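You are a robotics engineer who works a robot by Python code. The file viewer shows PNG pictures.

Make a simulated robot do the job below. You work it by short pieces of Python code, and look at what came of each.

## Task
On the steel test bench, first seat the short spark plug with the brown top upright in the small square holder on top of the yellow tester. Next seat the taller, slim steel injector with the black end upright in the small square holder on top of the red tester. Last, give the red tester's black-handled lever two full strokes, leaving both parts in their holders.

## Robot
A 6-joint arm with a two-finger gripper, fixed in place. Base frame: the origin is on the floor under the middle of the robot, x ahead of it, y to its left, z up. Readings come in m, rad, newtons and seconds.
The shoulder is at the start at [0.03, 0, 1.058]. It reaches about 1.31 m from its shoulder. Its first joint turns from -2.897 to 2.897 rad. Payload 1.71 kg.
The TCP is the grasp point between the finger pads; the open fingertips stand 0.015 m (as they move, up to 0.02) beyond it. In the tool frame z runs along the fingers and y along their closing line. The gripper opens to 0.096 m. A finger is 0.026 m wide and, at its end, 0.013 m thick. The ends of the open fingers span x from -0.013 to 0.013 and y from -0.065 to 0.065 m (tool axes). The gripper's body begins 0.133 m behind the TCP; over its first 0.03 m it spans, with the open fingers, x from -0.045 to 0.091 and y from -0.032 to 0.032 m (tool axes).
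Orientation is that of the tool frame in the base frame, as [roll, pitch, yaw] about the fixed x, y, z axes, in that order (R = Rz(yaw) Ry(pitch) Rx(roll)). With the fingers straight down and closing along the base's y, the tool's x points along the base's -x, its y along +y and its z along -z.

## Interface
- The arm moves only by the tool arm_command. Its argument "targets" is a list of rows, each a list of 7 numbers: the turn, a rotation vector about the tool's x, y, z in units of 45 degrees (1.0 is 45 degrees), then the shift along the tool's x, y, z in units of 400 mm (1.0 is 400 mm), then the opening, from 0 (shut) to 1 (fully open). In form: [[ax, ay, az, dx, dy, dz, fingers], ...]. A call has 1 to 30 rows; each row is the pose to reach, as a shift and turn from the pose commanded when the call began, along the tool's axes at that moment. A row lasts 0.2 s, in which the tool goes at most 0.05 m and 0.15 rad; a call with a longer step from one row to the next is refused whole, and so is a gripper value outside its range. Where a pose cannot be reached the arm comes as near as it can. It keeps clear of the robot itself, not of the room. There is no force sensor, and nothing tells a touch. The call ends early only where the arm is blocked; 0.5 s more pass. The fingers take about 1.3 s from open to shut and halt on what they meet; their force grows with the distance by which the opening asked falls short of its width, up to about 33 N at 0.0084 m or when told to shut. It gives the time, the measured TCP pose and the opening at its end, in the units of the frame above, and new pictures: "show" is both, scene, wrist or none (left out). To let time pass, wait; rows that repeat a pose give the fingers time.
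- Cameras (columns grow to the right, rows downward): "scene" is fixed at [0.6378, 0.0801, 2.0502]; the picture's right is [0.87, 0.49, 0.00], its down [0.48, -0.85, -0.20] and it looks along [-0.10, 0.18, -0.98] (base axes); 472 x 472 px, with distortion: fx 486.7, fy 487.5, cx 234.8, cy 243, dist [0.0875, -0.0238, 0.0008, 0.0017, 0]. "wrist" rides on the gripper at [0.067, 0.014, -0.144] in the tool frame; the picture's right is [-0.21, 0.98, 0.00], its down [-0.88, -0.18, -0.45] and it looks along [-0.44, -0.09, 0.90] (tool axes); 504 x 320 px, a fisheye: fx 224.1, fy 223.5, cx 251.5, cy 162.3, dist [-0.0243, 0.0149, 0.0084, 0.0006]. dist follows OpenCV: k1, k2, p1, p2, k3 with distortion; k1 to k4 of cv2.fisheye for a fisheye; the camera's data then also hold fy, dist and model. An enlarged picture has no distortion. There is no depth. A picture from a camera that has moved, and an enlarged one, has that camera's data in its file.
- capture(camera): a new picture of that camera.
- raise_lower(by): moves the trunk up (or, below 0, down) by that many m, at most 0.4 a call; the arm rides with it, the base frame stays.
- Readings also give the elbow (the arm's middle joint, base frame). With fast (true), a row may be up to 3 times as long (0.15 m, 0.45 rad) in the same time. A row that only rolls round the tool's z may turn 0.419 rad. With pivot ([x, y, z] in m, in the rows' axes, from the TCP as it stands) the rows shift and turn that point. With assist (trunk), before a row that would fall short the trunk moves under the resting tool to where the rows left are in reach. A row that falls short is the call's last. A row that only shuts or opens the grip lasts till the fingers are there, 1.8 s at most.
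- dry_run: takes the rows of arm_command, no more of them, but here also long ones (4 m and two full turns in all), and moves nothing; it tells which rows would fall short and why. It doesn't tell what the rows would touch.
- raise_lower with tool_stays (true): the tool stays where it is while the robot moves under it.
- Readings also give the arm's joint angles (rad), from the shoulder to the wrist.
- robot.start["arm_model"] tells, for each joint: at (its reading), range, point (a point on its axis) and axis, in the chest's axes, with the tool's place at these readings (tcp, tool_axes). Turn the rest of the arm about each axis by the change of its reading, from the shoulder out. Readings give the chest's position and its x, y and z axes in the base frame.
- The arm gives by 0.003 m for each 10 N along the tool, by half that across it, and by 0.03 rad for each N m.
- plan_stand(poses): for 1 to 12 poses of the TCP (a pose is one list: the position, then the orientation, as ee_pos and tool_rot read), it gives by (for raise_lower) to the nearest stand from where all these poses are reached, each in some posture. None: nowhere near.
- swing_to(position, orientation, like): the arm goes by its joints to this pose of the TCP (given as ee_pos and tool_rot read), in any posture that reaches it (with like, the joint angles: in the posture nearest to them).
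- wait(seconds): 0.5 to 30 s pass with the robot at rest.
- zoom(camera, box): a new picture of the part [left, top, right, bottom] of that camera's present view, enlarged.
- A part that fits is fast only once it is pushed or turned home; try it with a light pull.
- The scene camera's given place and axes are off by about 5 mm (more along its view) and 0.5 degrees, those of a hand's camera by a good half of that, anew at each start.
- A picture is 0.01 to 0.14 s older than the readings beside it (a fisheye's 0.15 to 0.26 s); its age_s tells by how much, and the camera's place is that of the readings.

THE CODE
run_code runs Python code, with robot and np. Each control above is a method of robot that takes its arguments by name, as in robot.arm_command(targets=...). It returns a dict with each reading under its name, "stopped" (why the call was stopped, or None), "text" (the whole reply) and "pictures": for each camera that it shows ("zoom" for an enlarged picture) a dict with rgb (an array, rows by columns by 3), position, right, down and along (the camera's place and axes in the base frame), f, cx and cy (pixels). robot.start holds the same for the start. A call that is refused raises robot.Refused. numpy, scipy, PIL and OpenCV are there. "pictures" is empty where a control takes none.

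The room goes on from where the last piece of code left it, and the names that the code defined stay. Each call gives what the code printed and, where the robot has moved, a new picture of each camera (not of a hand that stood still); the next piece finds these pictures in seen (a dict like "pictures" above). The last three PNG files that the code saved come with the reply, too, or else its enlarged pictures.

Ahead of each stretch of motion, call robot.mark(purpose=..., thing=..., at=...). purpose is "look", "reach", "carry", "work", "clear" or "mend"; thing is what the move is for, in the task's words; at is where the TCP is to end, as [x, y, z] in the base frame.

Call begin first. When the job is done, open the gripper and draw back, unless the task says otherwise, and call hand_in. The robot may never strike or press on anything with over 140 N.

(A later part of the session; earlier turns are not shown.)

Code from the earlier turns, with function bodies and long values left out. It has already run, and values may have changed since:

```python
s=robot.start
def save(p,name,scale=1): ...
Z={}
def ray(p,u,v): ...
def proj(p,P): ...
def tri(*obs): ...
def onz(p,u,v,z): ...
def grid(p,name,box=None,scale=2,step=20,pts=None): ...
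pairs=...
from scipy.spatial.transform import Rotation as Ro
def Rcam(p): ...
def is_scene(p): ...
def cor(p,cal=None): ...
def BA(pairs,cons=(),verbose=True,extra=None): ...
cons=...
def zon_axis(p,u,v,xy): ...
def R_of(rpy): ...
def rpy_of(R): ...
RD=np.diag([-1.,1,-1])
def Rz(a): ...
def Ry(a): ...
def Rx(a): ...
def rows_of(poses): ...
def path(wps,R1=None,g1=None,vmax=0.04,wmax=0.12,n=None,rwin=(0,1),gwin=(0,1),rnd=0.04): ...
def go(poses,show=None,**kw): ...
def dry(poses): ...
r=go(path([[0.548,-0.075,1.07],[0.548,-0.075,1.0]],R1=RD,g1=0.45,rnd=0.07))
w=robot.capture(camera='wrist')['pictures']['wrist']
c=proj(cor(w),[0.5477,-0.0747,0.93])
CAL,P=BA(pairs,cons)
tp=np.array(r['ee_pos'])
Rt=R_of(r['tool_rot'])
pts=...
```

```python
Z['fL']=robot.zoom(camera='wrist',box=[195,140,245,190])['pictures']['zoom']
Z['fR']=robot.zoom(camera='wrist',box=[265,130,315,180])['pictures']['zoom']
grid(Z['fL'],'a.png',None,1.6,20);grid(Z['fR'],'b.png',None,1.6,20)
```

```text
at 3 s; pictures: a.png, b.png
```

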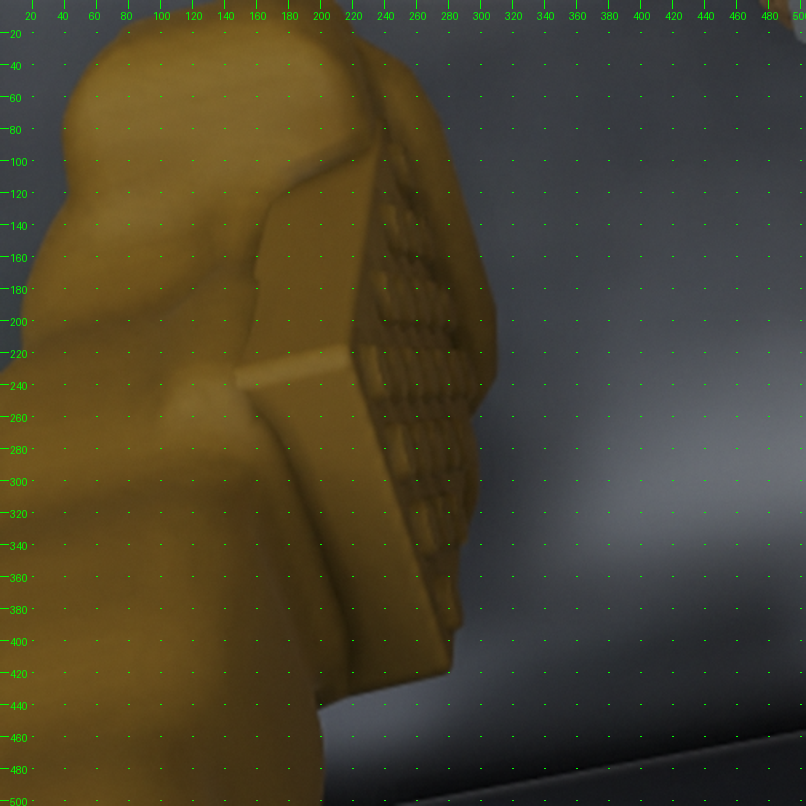

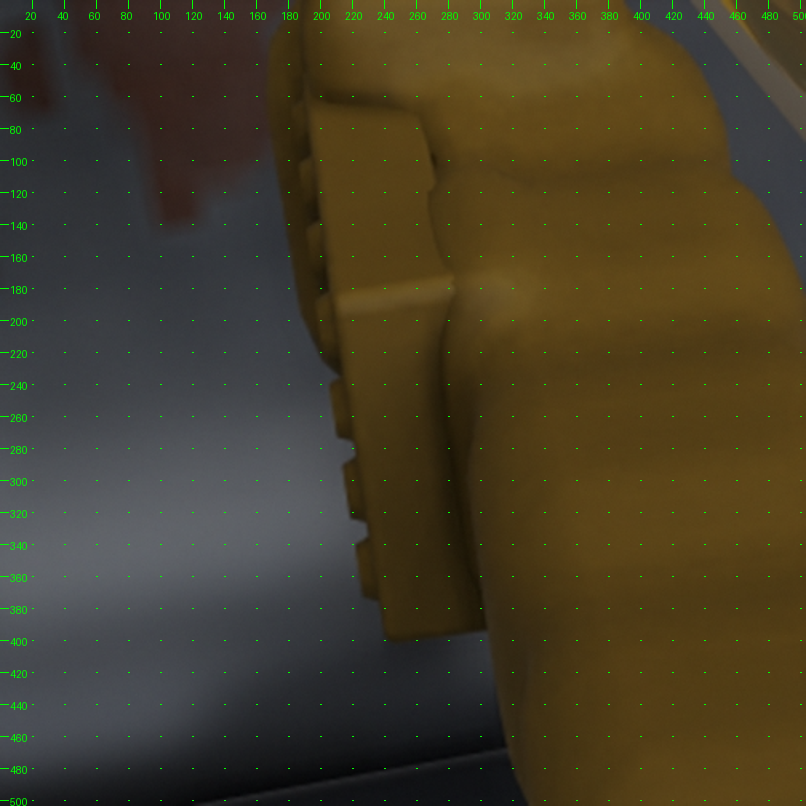

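```python
tp2=np.array(r['ee_pos']);Rt2=R_of(r['tool_rot'])
FING=[('fL',1,-1,218,221),('fL',-1,-1,281,419),('fR',1,1,210,190),('fR',-1,1,241,401)]
def extra(cal,P,verbose=False):
    A=[];b=[]
    for k,sx,sy,u,v in FING:
        o,d=ray(cor(Z[k],cal),u,v);o=Rt2.T@(o-tp2);d=Rt2.T@d
        M=np.eye(3)-np.outer(d,d);A.append(M@np.diag([sx,sy,1.])/.0002);b.append(M@o/.0002)
    A.append(np.array([[0,1/.0005,0]]));b.append(np.array([0.0231/.0005]))
    A=np.vstack(A);b=np.concatenate(b);x=np.linalg.lstsq(A,b,rcond=None)[0]
    if verbose: print('pad',x)
    return A@x-b
print(np.round(extra(CAL,P,True),1))
CAL,P=BA(pairs,cons,extra=extra)
print(np.round(extra(CAL,P,True),1))
```

```text
pad [ 0.00893637  0.02252114 -0.01799765]
[ 1.7 -5.2 -0.7  1.7 -5.2 -0.5  0.3 -5.3  0.6  0.4 -4.6  0.6 -1.2]
cost 10.015289307251539 scene [-2.5 -1.4 11.6] [ 0.18 -0.28 -0.33] wrist [-1.2  0.2 -0.8] [-0.05 -0.03  0.25]
plug_top [ 0.5427 -0.0747  0.9691] sd [1.5 0.4 3.5] [np.float64(0.4), np.float64(0.5), np.float64(0.3)]
yh_mp [0.7154 0.2492 1.0355] sd [1.6 0.9 2.5] [np.float64(0.7), np.float64(0.6), np.float64(0.5)]
yh_pp [0.7495 0.2495 1.0356] sd [1.6 1.  2.6] [np.float64(0.5), np.float64(0.5), np.float64(0.8)]
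yh_pm [0.7494 0.2137 1.0355] sd [1.6 1.  2.6] [np.float64(0.7), np.float64(0.6), np.float64(0.2)]
yh_mm [0.7149 0.2131 1.0355] sd [1.6 0.9 2.5] [np.float64(0.3), np.float64(0.3), np.float64(0.9)]
rh_mp [0.6922 0.5703 1.0164] sd [2.4 2.4 2.9] [np.float64(0.4), np.float64(1.2)]
rh_pp [0.7312 0.5707 1.0164] sd [2.4 2.4 2.9] [np.float64(0.5), np.float64(0.8)]
rh_pm [0.7308 0.5312 1.0162] sd [2.3 2.2 2.9] [np.float64(0.5), np.float64(1.5)]
rh_mm [0.6924 0.5313 1.0164] sd [2.3 2.2 2.9] [np.float64(1.2), np.float64(0.3)]
rhb_mm [0.6917 0.5313 0.9775] sd [2.3 2.2 3.2] [np.float64(0.7), np.float64(2.7)]
rhb_pm [0.7309 0.5314 0.9763] sd [2.3 2.2 3.1] [np.float64(0.7), np.float64(0.8)]
inj_top [0.5314 0.6013 1.0129] sd [2.3 2.9 3.1] [np.float64(0.9), np.float64(0.9)]
lev_end [0.5936 0.4018 1.1021] sd [1.9 1.9 2.9] [np.float64(0.6), np.float64(0.6)]
bolt1 [0.681  0.4216 0.8906] sd [2.2 1.9 3.4] [np.float64(0.3), np.float64(0.5)]
bolt2 [0.8412 0.422  0.8906] sd [2.5 1.9 3.4] [np.float64(0.4), np.float64(0.7)]
ycyl [0.8313 0.4729 1.0712] sd [2.5 2.4 3.1] [np.float64(0.2), np.float64(0.2)]
hub [0.7918 0.4035 0.9397] sd [2.3 2.  3.7] [np.float64(1.2), np.float64(2.0)]
plug_sh [ 0.5426 -0.0747  0.9579] sd [1.5 0.4 3.6] [np.float64(0.2), np.float64(0.3), np.float64(0.2)]
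spot1 [ 0.5424 -0.0602  0.8845] sd [1.5 0.5 4. ] [np.float64(0.5), np.float64(0.2), np.float64(0.4)]
spot2 [ 0.5844 -0.0751  0.8845] sd [1.7 0.6 4. ] [np.float64(0.9), np.float64(1.3), np.float64(0.7)]
hexv [ 0.5321 -0.0705  0.9183] sd [1.5 0.5 4.2] [np.float64(0.2), np.float64(0.1), np.float64(0.2)]
pad [ 0.0091197   0.02293636 -0.01548577]
[ 0.3 -0.1  0.1  0.1  0.   0.1 -0.3 -0.4 -0.1 -0.1  0.4 -0.1 -0.3]
at 3 s; pictures: none, as the robot has not moved
```

```python
G=np.array([0.5430,-0.0747,0.945])
robot.mark(purpose='reach',thing='spark plug with the brown top',at=list(G))
ps=path([[0.543,-0.0747,0.98],G],g1=0.32,vmax=0.02,rnd=0.01)
ps.append((G,RD,0.0))
r=go(ps)
Z['plug_w3']=robot.zoom(camera='wrist',box=[202,100,302,200])['pictures']['zoom']
r3=r
grid(Z['plug_w3'],'a.png',None,1.7,20,[proj(cor(Z['plug_w3']),P[k]) for k in('plug_top','plug_sh','hexv','spot1','spot2')])
```

```text
t 5.8 pos [0.5426, -0.0747, 0.9453] err mm [-0.4  0.   0.3] rot err deg [ 0.02  0.17 -0.03] grip 0.0113 stopped None q [0.148, 0.185, 0.0, 2.41, 0.002, 1.557, -0.148]
at 6 s; pictures: scene, wrist, a.png
```

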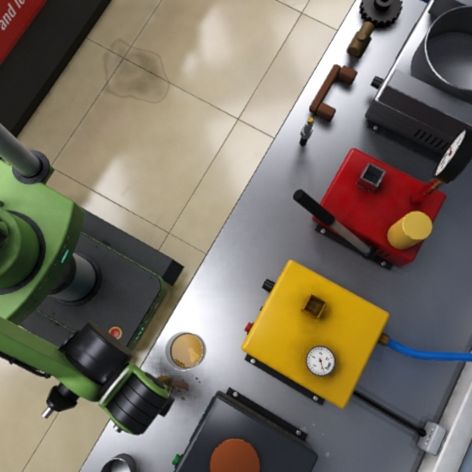

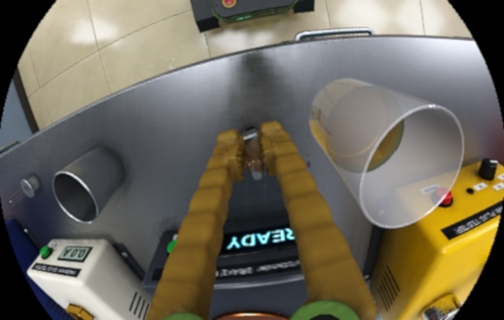

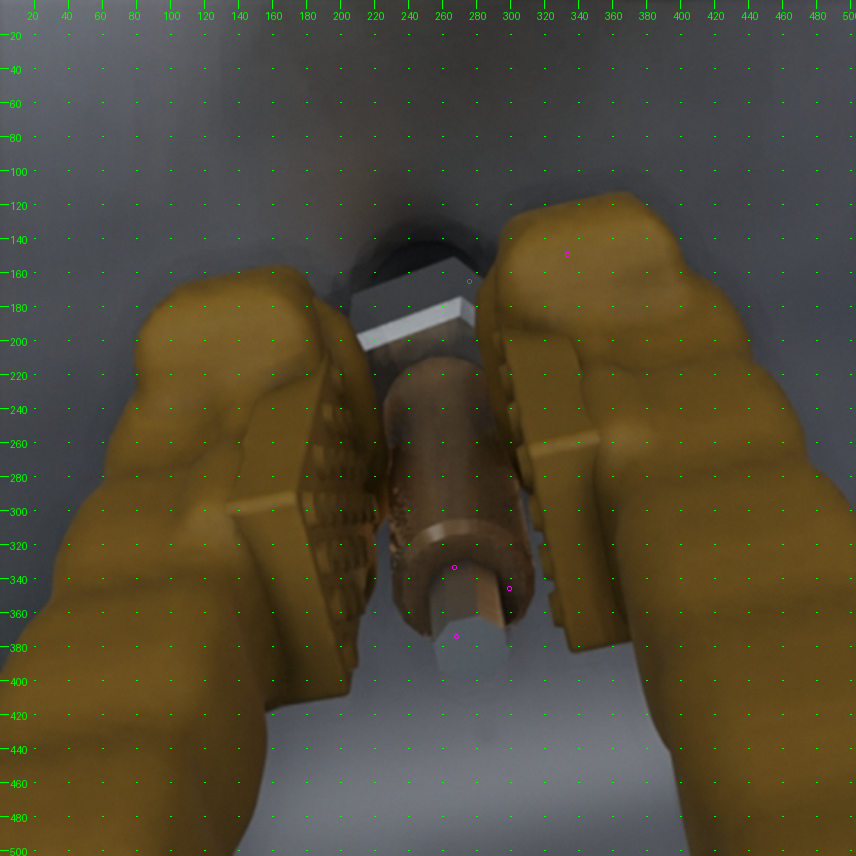

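```python
YH=np.mean([P[k] for k in('yh_mm','yh_mp','yh_pm','yh_pp')],axis=0);print(YH)
robot.mark(purpose='carry',thing='spark plug with the brown top',at=[float(YH[0]),float(YH[1]),1.066])
r=go(path([[0.543,-0.0747,1.135],[YH[0],YH[1],1.145],[YH[0],YH[1],1.115]],rnd=0.07))
r4=r
Z['plug_w4']=robot.zoom(camera='wrist',box=[202,80,302,190])['pictures']['zoom']
grid(Z['plug_w4'],'a.png',None,1.8,20,[proj(cor(Z['plug_w4']),P[k]) for k in('yh_mm','yh_mp','yh_pm','yh_pp')])
Z['yh_s4']=robot.zoom(camera='scene',box=[275,267,355,347])['pictures']['zoom']
grid(Z['yh_s4'],'b.png',None,1.6,20)
```

```text
[0.7322903  0.23136901 1.03552509]
t 9.8 pos [0.7301, 0.2288, 1.117] err mm [-2.2 -2.6  2. ] rot err deg [-0.09 -0.29  0.09] grip 0.0113 stopped None q [-0.328, 0.367, 0.0, 1.887, -0.007, 1.553, 0.328]
at 10 s; pictures: scene, wrist, a.png, b.png
```

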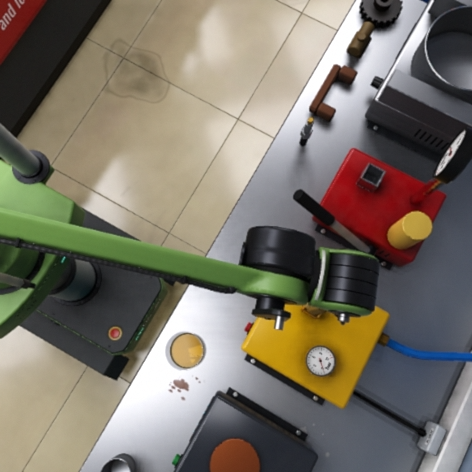

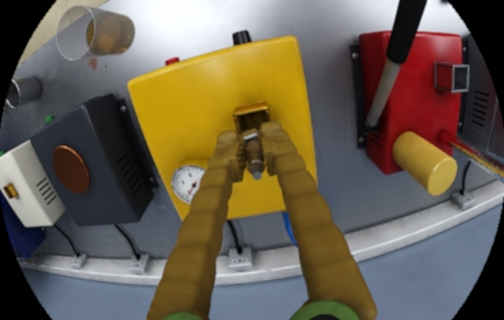

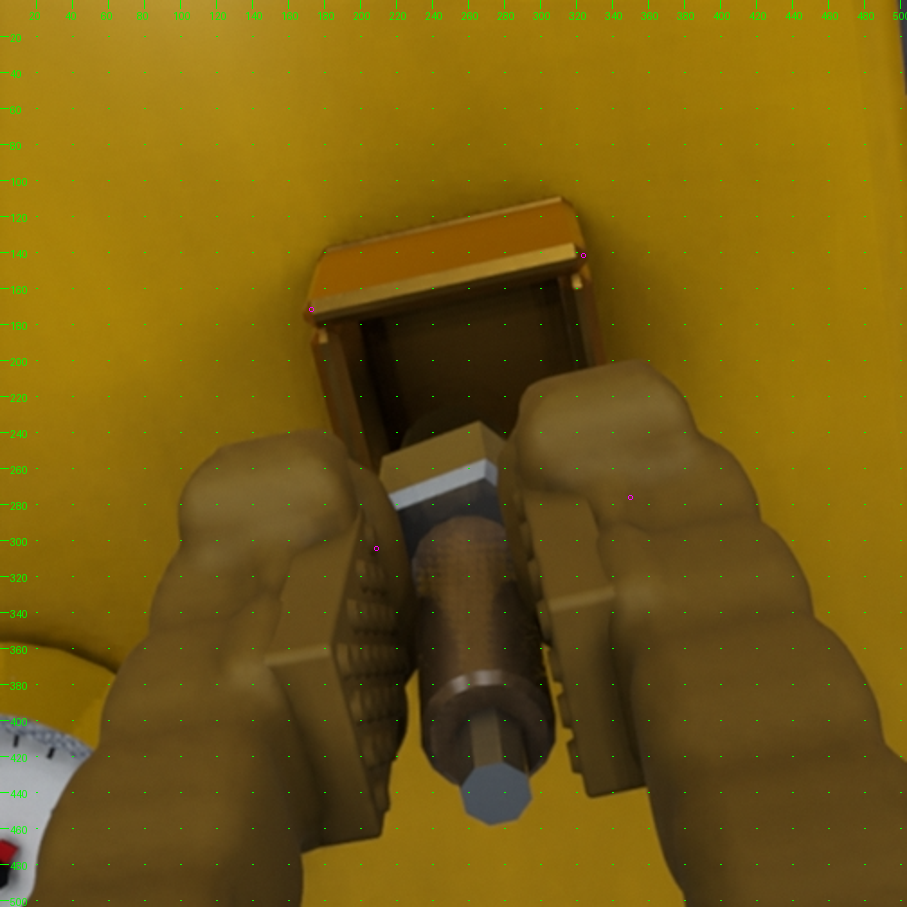

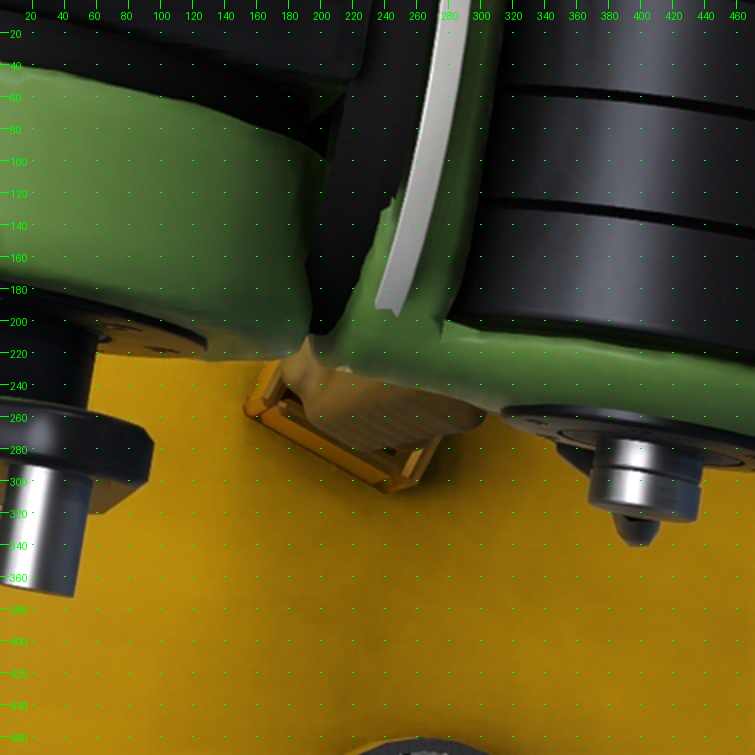

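```python
print(Z['plug_w4']['position'], np.array(r4['ee_pos'])+R_of(r4['tool_rot'])@np.array([0.067,0.014,-0.144]), Z['plug_w3']['position'],np.array(r3['ee_pos'])+R_of(r3['tool_rot'])@np.array([0.067,0.014,-0.144]))
def tool_pt(p,rr,u,v,zt):
    o,d=ray(cor(p),u,v);R=R_of(rr['tool_rot']);o=R.T@(o-np.array(rr['ee_pos']));d=R.T@d
    return np.round((o+d*(zt-o[2])/d[2])*1e3,1)
print('top',tool_pt(Z['plug_w4'],r4,275,440.5,-0.0238),tool_pt(Z['plug_w3'],r3,277,383,-0.0238))
print('hexv',tool_pt(Z['plug_w4'],r4,268.5,255,0.027),tool_pt(Z['plug_w3'],r3,271,174,0.027), 'rel',P['hexv']-P['plug_top'])
Z['rh_w4']=robot.zoom(camera='wrist',box=[425,52,481,108])['pictures']['zoom']
Z['lev_w4']=robot.zoom(camera='wrist',box=[335,20,435,160])['pictures']['zoom']
grid(Z['rh_w4'],'a.png',None,1.6,20,[proj(cor(Z['rh_w4']),P[k]) for k in('rh_mm','rh_mp','rh_pm','rh_pp','rhb_mm','rhb_pm')])
grid(Z['lev_w4'],'b.png',None,1.8,20,[proj(cor(Z['lev_w4']),P[k]) for k in('bolt1','bolt2','hub','lev_end')])
grid(Z['plug_w4'],'c.png',(160,90,360,470),2.6,10)
```

```text
[0.6628 0.2441 1.2603] [0.66235838 0.24292145 1.26064072] [ 0.4755 -0.0615  1.0898] [ 0.47604059 -0.06071921  1.08950604]
top [ -1.3   3.  -23.8] [ -1.6   0.9 -23.8]
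hexv [ 9.   5.1 27. ] [ 9.1  3.1 27. ] rel [-0.01053722  0.00422584 -0.05080262]
at 10 s; pictures: a.png, b.png, c.png
```

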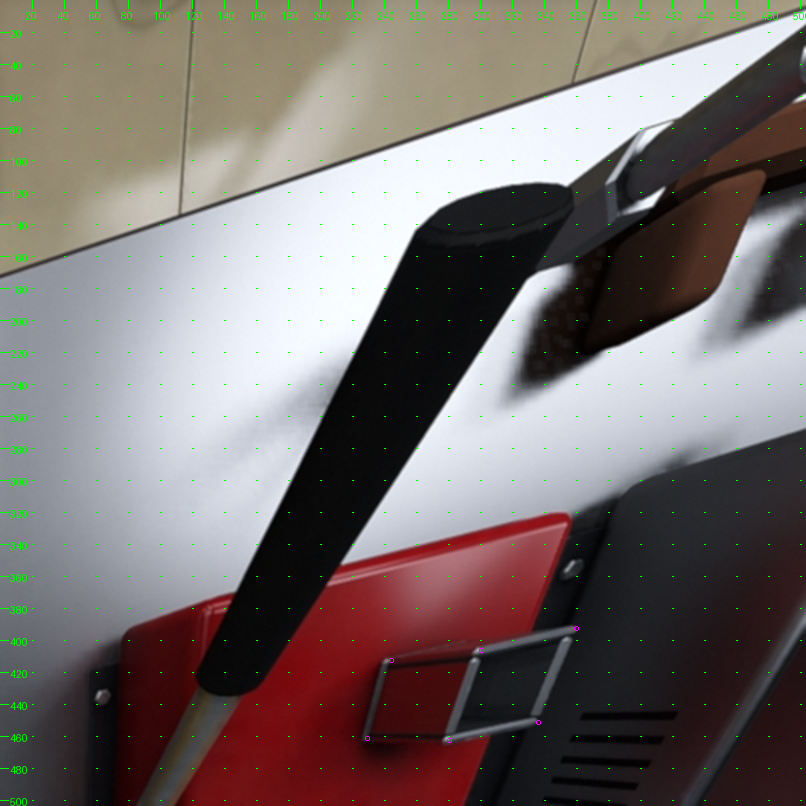

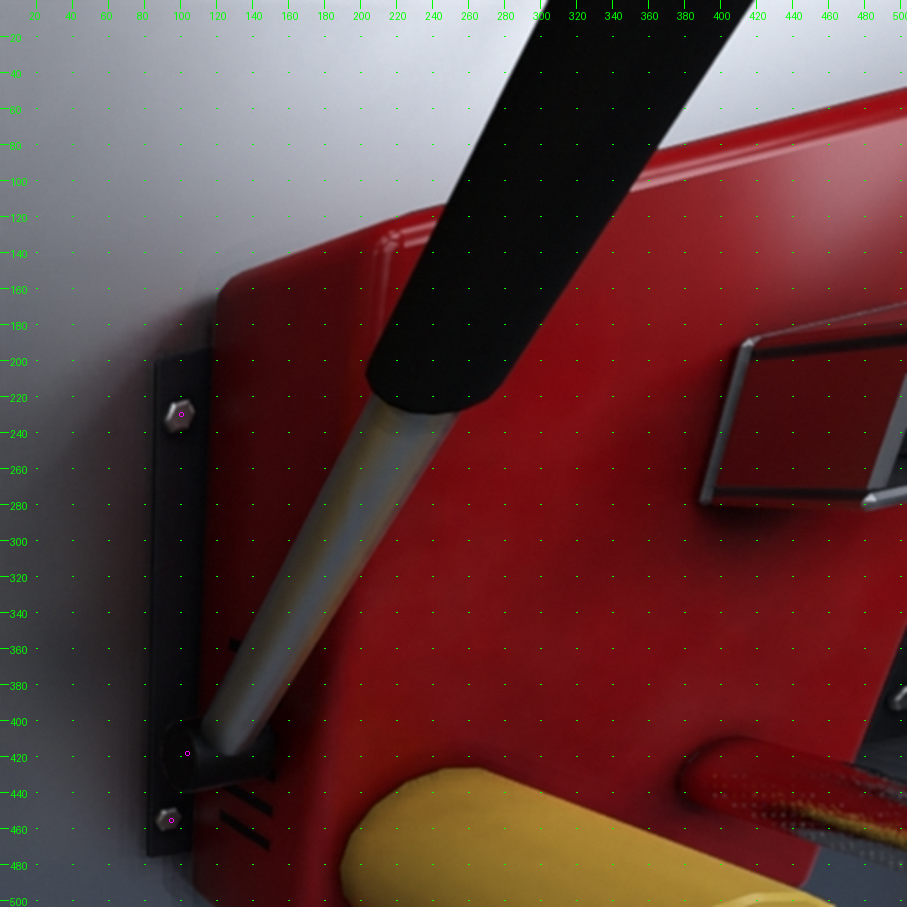

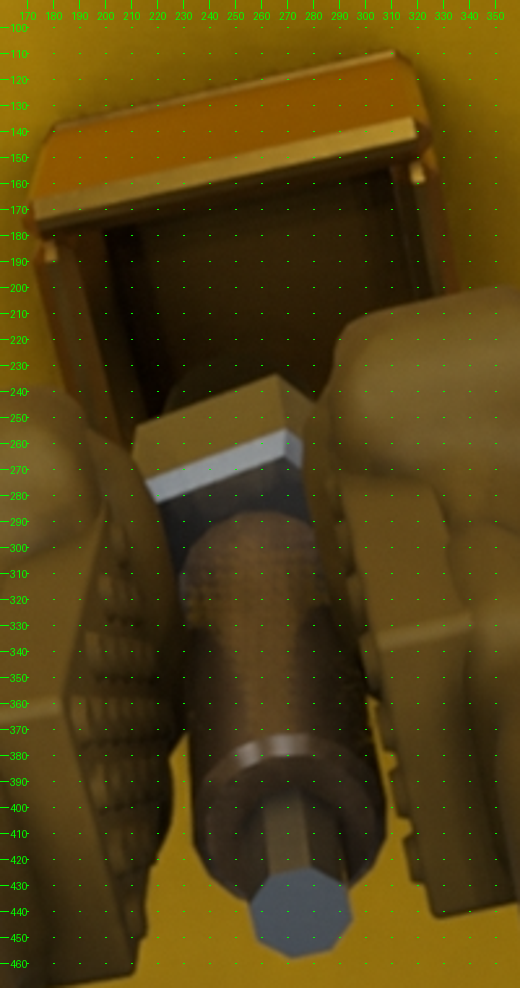

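```python
c4=robot.capture(camera='wrist');print(c4['text']);print(c4['pictures']['wrist']['position'])
def tcp_from_cam(p):
    Rm=np.array([[-0.2061,0.9785,0.0],[-0.876,-0.1845,-0.4456],[-0.4361,-0.0915,0.8953]]).T
    U,_,Vt=np.linalg.svd(Rm);Rm=U@Vt
    R=Rcam(p)@Rm.T
    return np.array(p['position'])-R@np.array([0.067,0.014,-0.144]),R
for k,rr in(('plug_w',s),('plug_w2',None),('plug_w3',r3),('plug_w4',r4)):
    t,R=tcp_from_cam(Z[k]);print(k,np.round(t,4),np.round(np.degrees(Ro.from_matrix(R@RD.T).as_rotvec()),2),rr and rr['ee_pos'])
pairs['yh_mm'].append(('plug_w4',173,173,2));pairs['yh_mp'].append(('plug_w4',321.5,141,2))
for k,uv in dict(rh_mm=(298,406),rh_mp=(358,392.5),rh_pm=(278,462),rh_pp=(334.5,449.5),rhb_mm=(241,412),rhb_pm=(228,461),bolt1=(64,435),lev_end=(307,129)).items(): pairs[k].append(('rh_w4',*uv,1.5))
pairs['bolt1'].append(('lev_w4',99,230.5));pairs['bolt2'].append(('lev_w4',92.5,455))
CAL,P=BA(pairs,cons,extra=extra)
YH=np.mean([P[k] for k in('yh_mm','yh_mp','yh_pm','yh_pp')],axis=0);print(YH)
```

```text
taken
[0.6628 0.2441 1.2603]
plug_w [ 0.4369 -0.1113  1.3106] [-0.05  0.13 -0.  ] [0.4364, -0.1115, 1.3109]
plug_w2 [ 0.5486 -0.0747  0.9988] [ 0.01 -0.   -0.01] None
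plug_w3 [ 0.5421 -0.0758  0.9456] [-0.15  0.16  0.11] [0.5426, -0.0747, 0.9453]
plug_w4 [0.7299 0.2298 1.1164] [-0.11 -0.05 -0.05] [0.7301, 0.2288, 1.117]
cost 13.650068031302624 scene [-3.5 -0.6 15.7] [ 0.14 -0.22 -0.44] wrist [-1.   0.4 -1. ] [-0.02 -0.1   0.27]
plug_top [ 0.5437 -0.075   0.9663] sd [1.4 0.4 3.2] [np.float64(0.5), np.float64(0.3), np.float64(0.2)]
yh_mp [0.7153 0.2485 1.0355] sd [1.3 0.4 2.5] [np.float64(0.5), np.float64(0.8), np.float64(0.7), np.float64(0.5)]
yh_pp [0.7493 0.2487 1.0356] sd [1.3 0.6 2.6] [np.float64(0.6), np.float64(0.6), np.float64(1.0)]
yh_pm [0.7493 0.213  1.0355] sd [1.3 0.5 2.6] [np.float64(0.5), np.float64(0.4), np.float64(0.3)]
yh_mm [0.715  0.2127 1.0353] sd [1.3 0.4 2.5] [np.float64(1.0), np.float64(0.3), np.float64(0.7), np.float64(1.6)]
rh_mp [0.6918 0.568  1.0169] sd [1.4 1.3 2.7] [np.float64(0.7), np.float64(1.4), np.float64(0.5)]
rh_pp [0.7304 0.5684 1.0169] sd [1.4 1.3 2.7] [np.float64(0.7), np.float64(0.4), np.float64(0.8)]
rh_pm [0.7303 0.529  1.0167] sd [1.4 1.2 2.7] [np.float64(0.3), np.float64(1.4), np.float64(0.6)]
rh_mm [0.692  0.5292 1.0169] sd [1.4 1.2 2.7] [np.float64(1.1), np.float64(0.5), np.float64(0.3)]
rhb_mm [0.6913 0.5293 0.9776] sd [1.4 1.3 3. ] [np.float64(0.4), np.float64(3.0), np.float64(1.0)]
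rhb_pm [0.7304 0.5293 0.9769] sd [1.4 1.3 2.9] [np.float64(0.8), np.float64(0.7), np.float64(0.2)]
inj_top [0.5315 0.5981 1.0143] sd [1.4 1.6 2.9] [np.float64(0.4), np.float64(0.4)]
lev_end [0.593  0.3992 1.1033] sd [1.3 1.  2.7] [np.float64(1.5), np.float64(0.5), np.float64(1.2)]
bolt1 [0.6811 0.4204 0.8908] sd [1.4 1.2 3.2] [np.float64(0.5), np.float64(0.3), np.float64(0.7), np.float64(0.5)]
bolt2 [0.8407 0.4205 0.8908] sd [1.7 1.3 3.2] [np.float64(1.1), np.float64(0.8), np.float64(0.8)]
ycyl [0.8305 0.4711 1.0714] sd [1.8 1.7 3. ] [np.float64(0.1), np.float64(0.1)]
hub [0.7914 0.4022 0.9399] sd [1.7 1.5 3.7] [np.float64(1.3), np.float64(2.1)]
plug_sh [ 0.5436 -0.075   0.9549] sd [1.4 0.4 3.3] [np.float64(0.2), np.float64(0.3), np.float64(0.1)]
spot1 [ 0.5433 -0.0604  0.8809] sd [1.5 0.4 3.5] [np.float64(0.5), np.float64(0.1), np.float64(0.4)]
spot2 [ 0.5855 -0.0755  0.8809] sd [1.6 0.6 3.5] [np.float64(0.5), np.float64(1.4), np.float64(1.5)]
hexv [ 0.533  -0.0708  0.9145] sd [1.5 0.4 3.7] [np.float64(0.6), np.float64(0.2), np.float64(0.4)]
[0.73223974 0.23070963 1.03545882]
at 10 s; pictures: none, as the robot has not moved
```

```python
r=go(path([[0.7318,0.2314,1.086]],vmax=0.015));r5=r
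Z['plug_w5']=robot.zoom(camera='wrist',box=[202,90,302,190])['pictures']['zoom']
t,R=tcp_from_cam(Z['plug_w5']);print(t)
grid(Z['plug_w5'],'a.png',None,1.8,20,[proj(cor(Z['plug_w5']),P[k]) for k in('yh_mm','yh_mp','yh_pm','yh_pp')])
Z['yh_s5']=robot.zoom(camera='scene',box=[275,267,355,347])['pictures']['zoom']
```

```text
t 10.8 pos [0.7311, 0.2316, 1.0865] err mm [-0.7  0.2  0.5] rot err deg [-0.09 -0.29  0.09] grip 0.0113 stopped None q [-0.328, 0.387, 0.0, 1.946, -0.007, 1.553, 0.33]
[0.73084947 0.22992237 1.08780687]
at 11 s; pictures: scene, wrist, a.png
```

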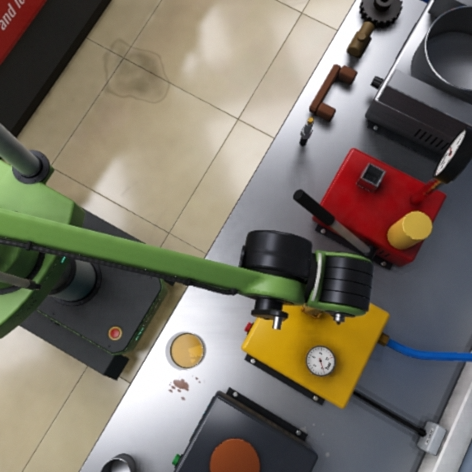

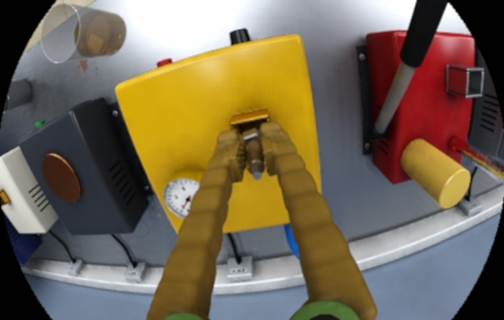

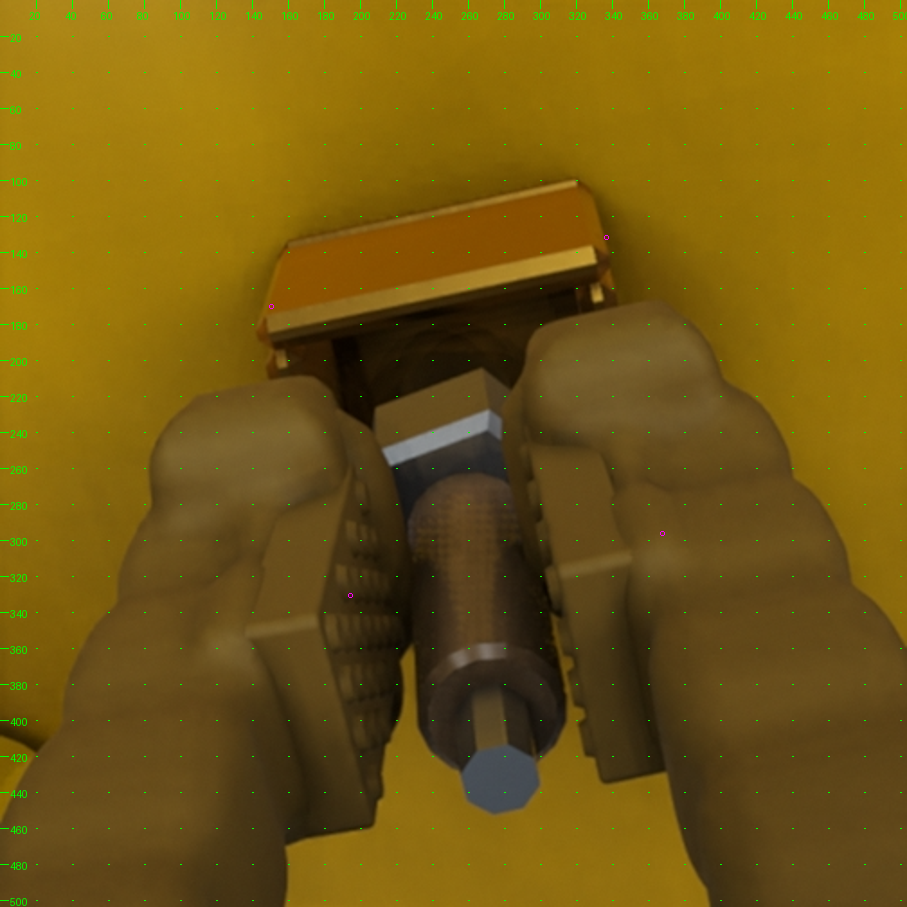

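```python
def tool_ray(p,u,v):
    t,R=tcp_from_cam(p);o,d=ray(cor(p),u,v);return R.T@(o-t),R.T@d
def tpt(p,u,v,zt):
    o,d=tool_ray(p,u,v);return (o+d*(zt-o[2])/d[2])*1e3
for zt in(0.048,0.050,0.052,0.054):
    a=tpt(Z['plug_w5'],147,181,zt);b=tpt(Z['plug_w5'],332,143,zt);print(zt,np.round(a,1),np.round(b,1),round(np.linalg.norm(a-b),1))
for zt in(0.079,0.081,0.083):
    a=tpt(Z['plug_w4'],173,173,zt);b=tpt(Z['plug_w4'],321.5,141,zt);print(zt,np.round(a,1),np.round(b,1),round(np.linalg.norm(a-b),1))
for zt in(0.027,0.029,0.031):
    print('hex top edge',np.round(tpt(Z['plug_w5'],271,227.5,zt),1),np.round(tpt(Z['plug_w5'],212,249.5,zt),1),'hex bottom',np.round(tpt(Z['plug_w5'],267,204.5,zt+.012),1),'top',np.round(tpt(Z['plug_w5'],277.5,432,zt-.0515),1))
```

```text
0.048 [ 15.1 -17.6  48. ] [14.8 17.3 48. ] 34.9
0.05 [ 14.5 -17.9  50. ] [14.3 17.4 50. ] 35.3
0.052 [ 14.  -18.2  52. ] [13.8 17.4 52. ] 35.6
0.054 [ 13.4 -18.5  54. ] [13.2 17.5 54. ] 36.0
0.079 [ 15.1 -16.4  79. ] [15.1 18.9 79. ] 35.3
0.081 [ 14.7 -16.7  81. ] [14.7 18.9 81. ] 35.6
0.083 [ 14.2 -16.9  83. ] [14.2 19.  83. ] 35.9
hex top edge [ 8.5  4.2 27. ] [ 6.7 -6.4 27. ] hex bottom [ 8.8  3.8 39. ] top [ -1.5   2.  -24.5]
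hex top edge [ 7.8  4.1 29. ] [ 6.  -6.7 29. ] hex bottom [ 8.1  3.7 41. ] top [ -2.6   1.9 -22.5]
hex top edge [ 7.1  4.  31. ] [ 5.3 -6.9 31. ] hex bottom [ 7.5  3.6 43. ] top [ -3.8   1.7 -20.5]
at 11 s; pictures: none, as the robot has not moved
```

```python
r=go(path([[0.7320,0.2312,1.065]],vmax=0.008));r6=r
Z['plug_w6']=robot.zoom(camera='wrist',box=[202,90,302,190])['pictures']['zoom']
t,R=tcp_from_cam(Z['plug_w6']);print(t)
grid(Z['plug_w6'],'a.png',None,1.8,20,[proj(cor(Z['plug_w6']),P[k]) for k in('yh_mm','yh_mp','yh_pm','yh_pp')]+[(277.5,432),(271,227.5)])
```

```text
t 12.0 pos [0.7321, 0.2313, 1.0685] err mm [0.1 0.1 3.5] rot err deg [-0.09 -0.34 -0.03] grip 0.0113 stopped None q [-0.328, 0.405, 0.0, 1.983, -0.007, 1.552, 0.33]
[0.73007642 0.22945761 1.06968354]
at 12 s; pictures: scene, wrist, a.png
```

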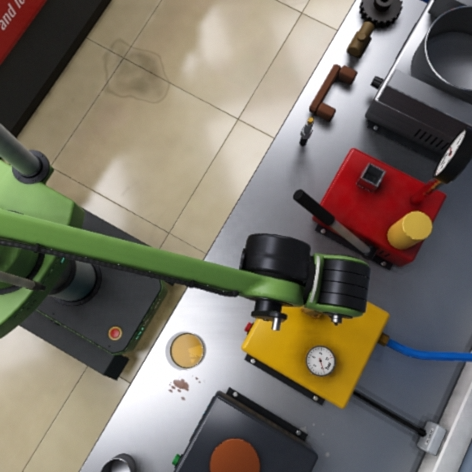

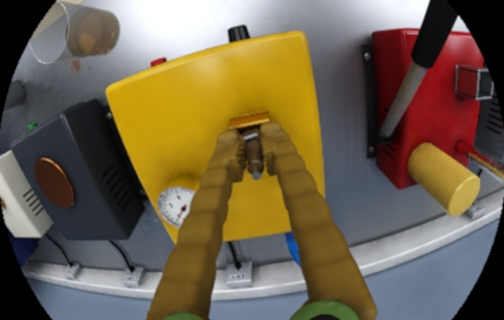

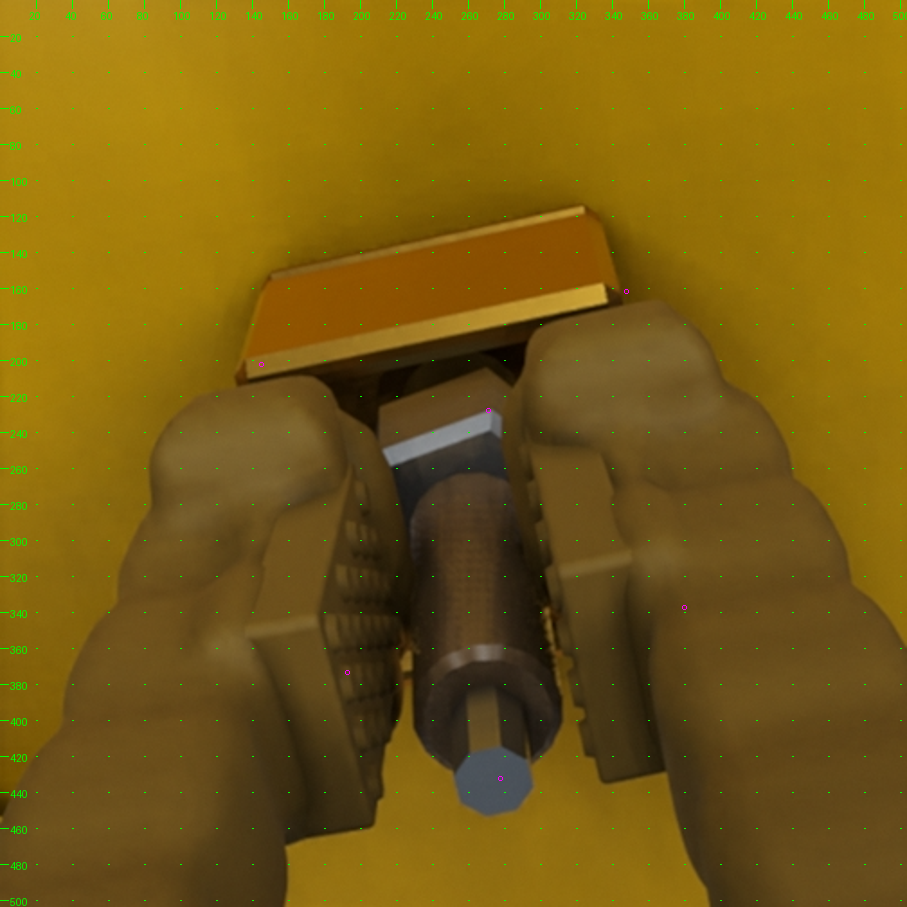

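```python
robot.mark(purpose='clear',thing='spark plug with the brown top',at=[0.7315,0.2312,1.13])
p0=np.array([0.7318,0.2312,1.068])
r=go([(p0,RD,0.10),(p0,RD,0.40)])
```

```text
t 12.9 pos [0.7318, 0.2316, 1.0681] err mm [0.  0.4 0.1] rot err deg [-0.09 -0.34 -0.03] grip 0.0387 stopped None q [-0.328, 0.403, 0.0, 1.984, -0.009, 1.552, 0.33]
at 13 s; pictures: scene, wrist
```

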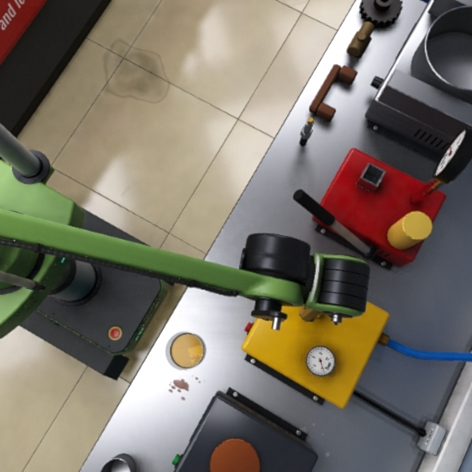

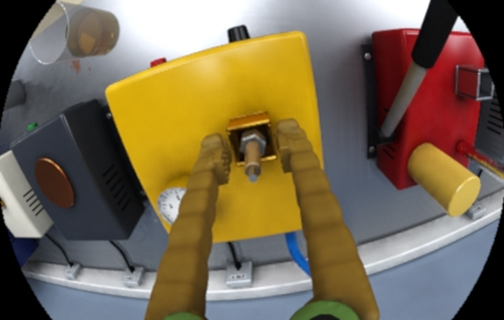

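```python
Z['plug_w7']=robot.zoom(camera='wrist',box=[202,90,302,190])['pictures']['zoom']
grid(Z['plug_w7'],'a.png',None,1.5,0)
Z['lev_w7']=robot.zoom(camera='wrist',box=[360,110,410,160])['pictures']['zoom']
I=P['inj_top'].copy()
robot.mark(purpose='reach',thing='steel injector with the black end',at=[float(I[0]),float(I[1]),0.987])
r=go(path([[0.7318,0.2312,1.185],[I[0],I[1],1.185],[I[0],I[1],1.05]],g1=0.45,gwin=(0.2,0.8),rnd=0.075));r8=r
Z['inj_w8']=robot.zoom(camera='wrist',box=[202,80,302,180])['pictures']['zoom']
grid(Z['inj_w8'],'b.png',None,1.8,20,[proj(cor(Z['inj_w8']),P[k]) for k in('inj_top',)])
Z['yh_s8']=robot.zoom(camera='scene',box=[275,267,355,347])['pictures']['zoom']
grid(Z['yh_s8'],'c.png',None,1.5,20)
```

```text
t 17.1 pos [0.5314, 0.5964, 1.051] err mm [-0.1 -1.7  1. ] rot err deg [-0.09 -0.29  0.09] grip 0.0422 stopped None q [-0.894, 0.508, 0.0, 1.977, -0.016, 1.56, 0.894]
at 17 s; pictures: scene, wrist, a.png, b.png, c.png
```

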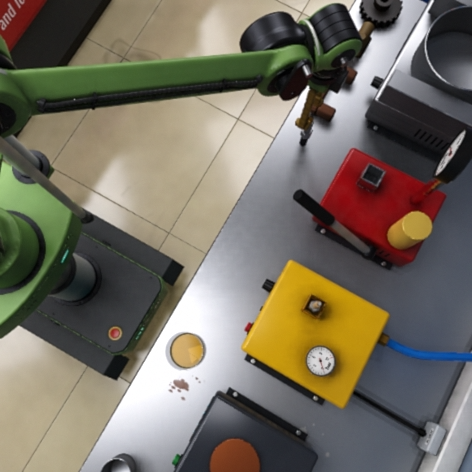

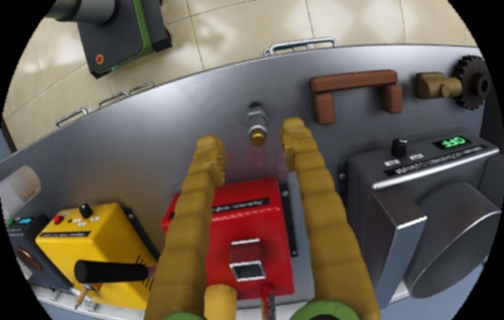

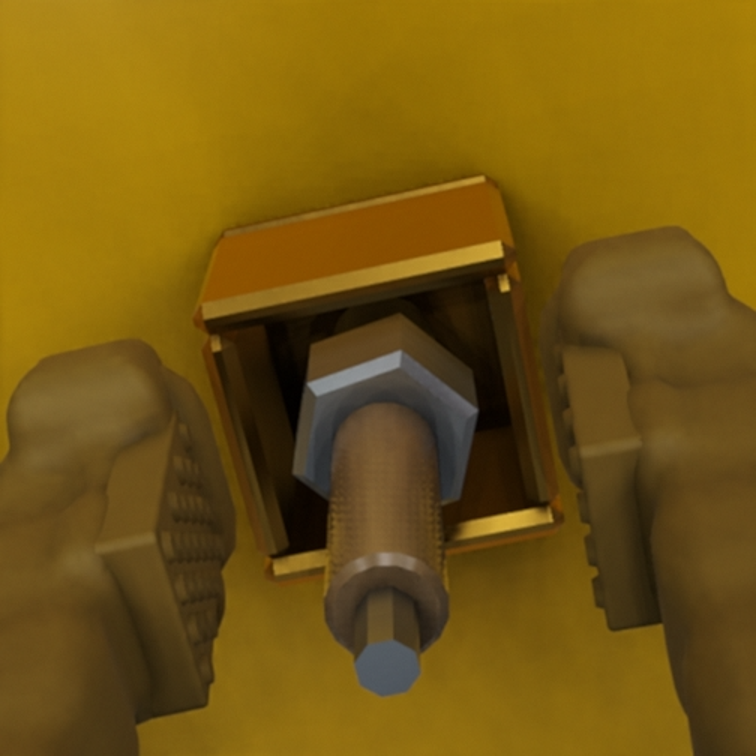

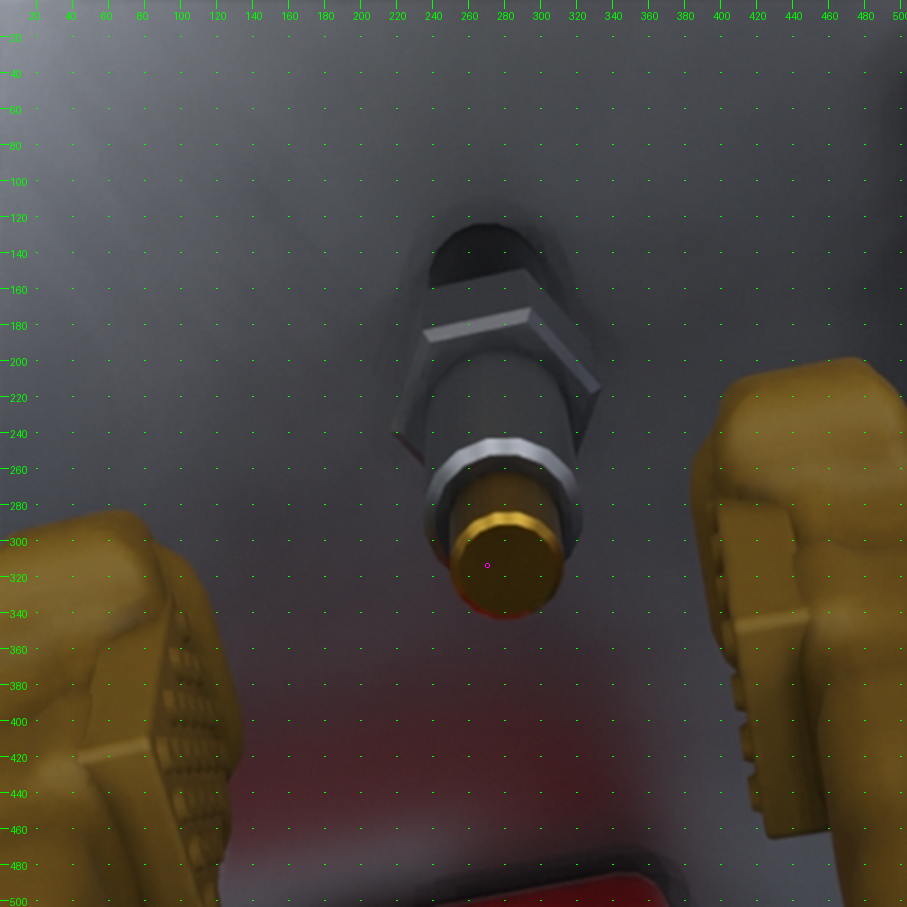

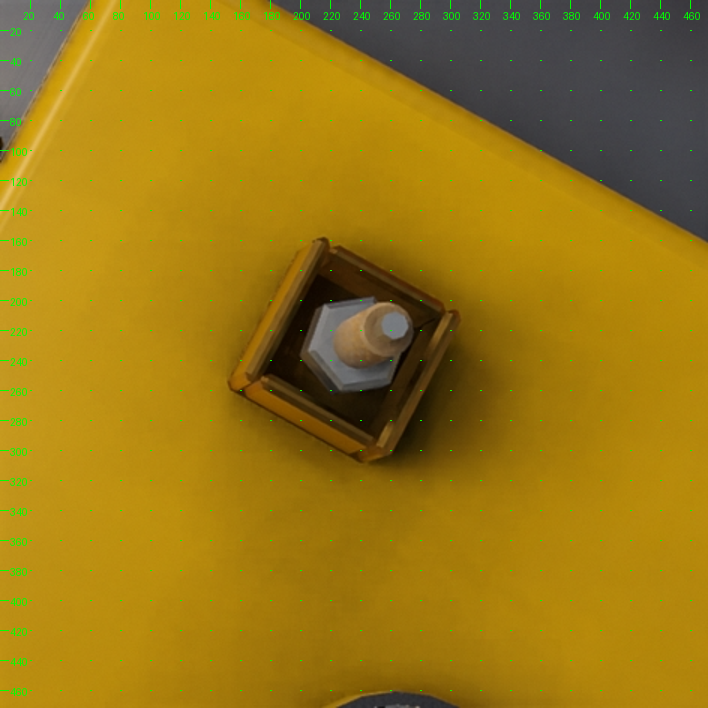

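```python
print(tcp_from_cam(Z['inj_w8'])[0])
Z['rh_w8']=robot.zoom(camera='wrist',box=[220,230,275,285])['pictures']['zoom']
Z['lev_w8']=robot.zoom(camera='wrist',box=[65,235,165,305])['pictures']['zoom']
grid(Z['rh_w8'],'a.png',None,1.6,20,[proj(cor(Z['rh_w8']),P[k]) for k in('rh_mm','rh_mp','rh_pm','rh_pp','rhb_mm','rhb_pm')])
grid(Z['lev_w8'],'b.png',None,1.6,20,[proj(cor(Z['lev_w8']),P[k]) for k in('lev_end','hub')])
grid(Z['lev_w7'],'c.png',None,1.6,20,[proj(cor(Z['lev_w7']),P[k]) for k in('bolt2','hub')])
```

```text
[0.52980609 0.59582931 1.05181625]
at 17 s; pictures: a.png, b.png, c.png
```

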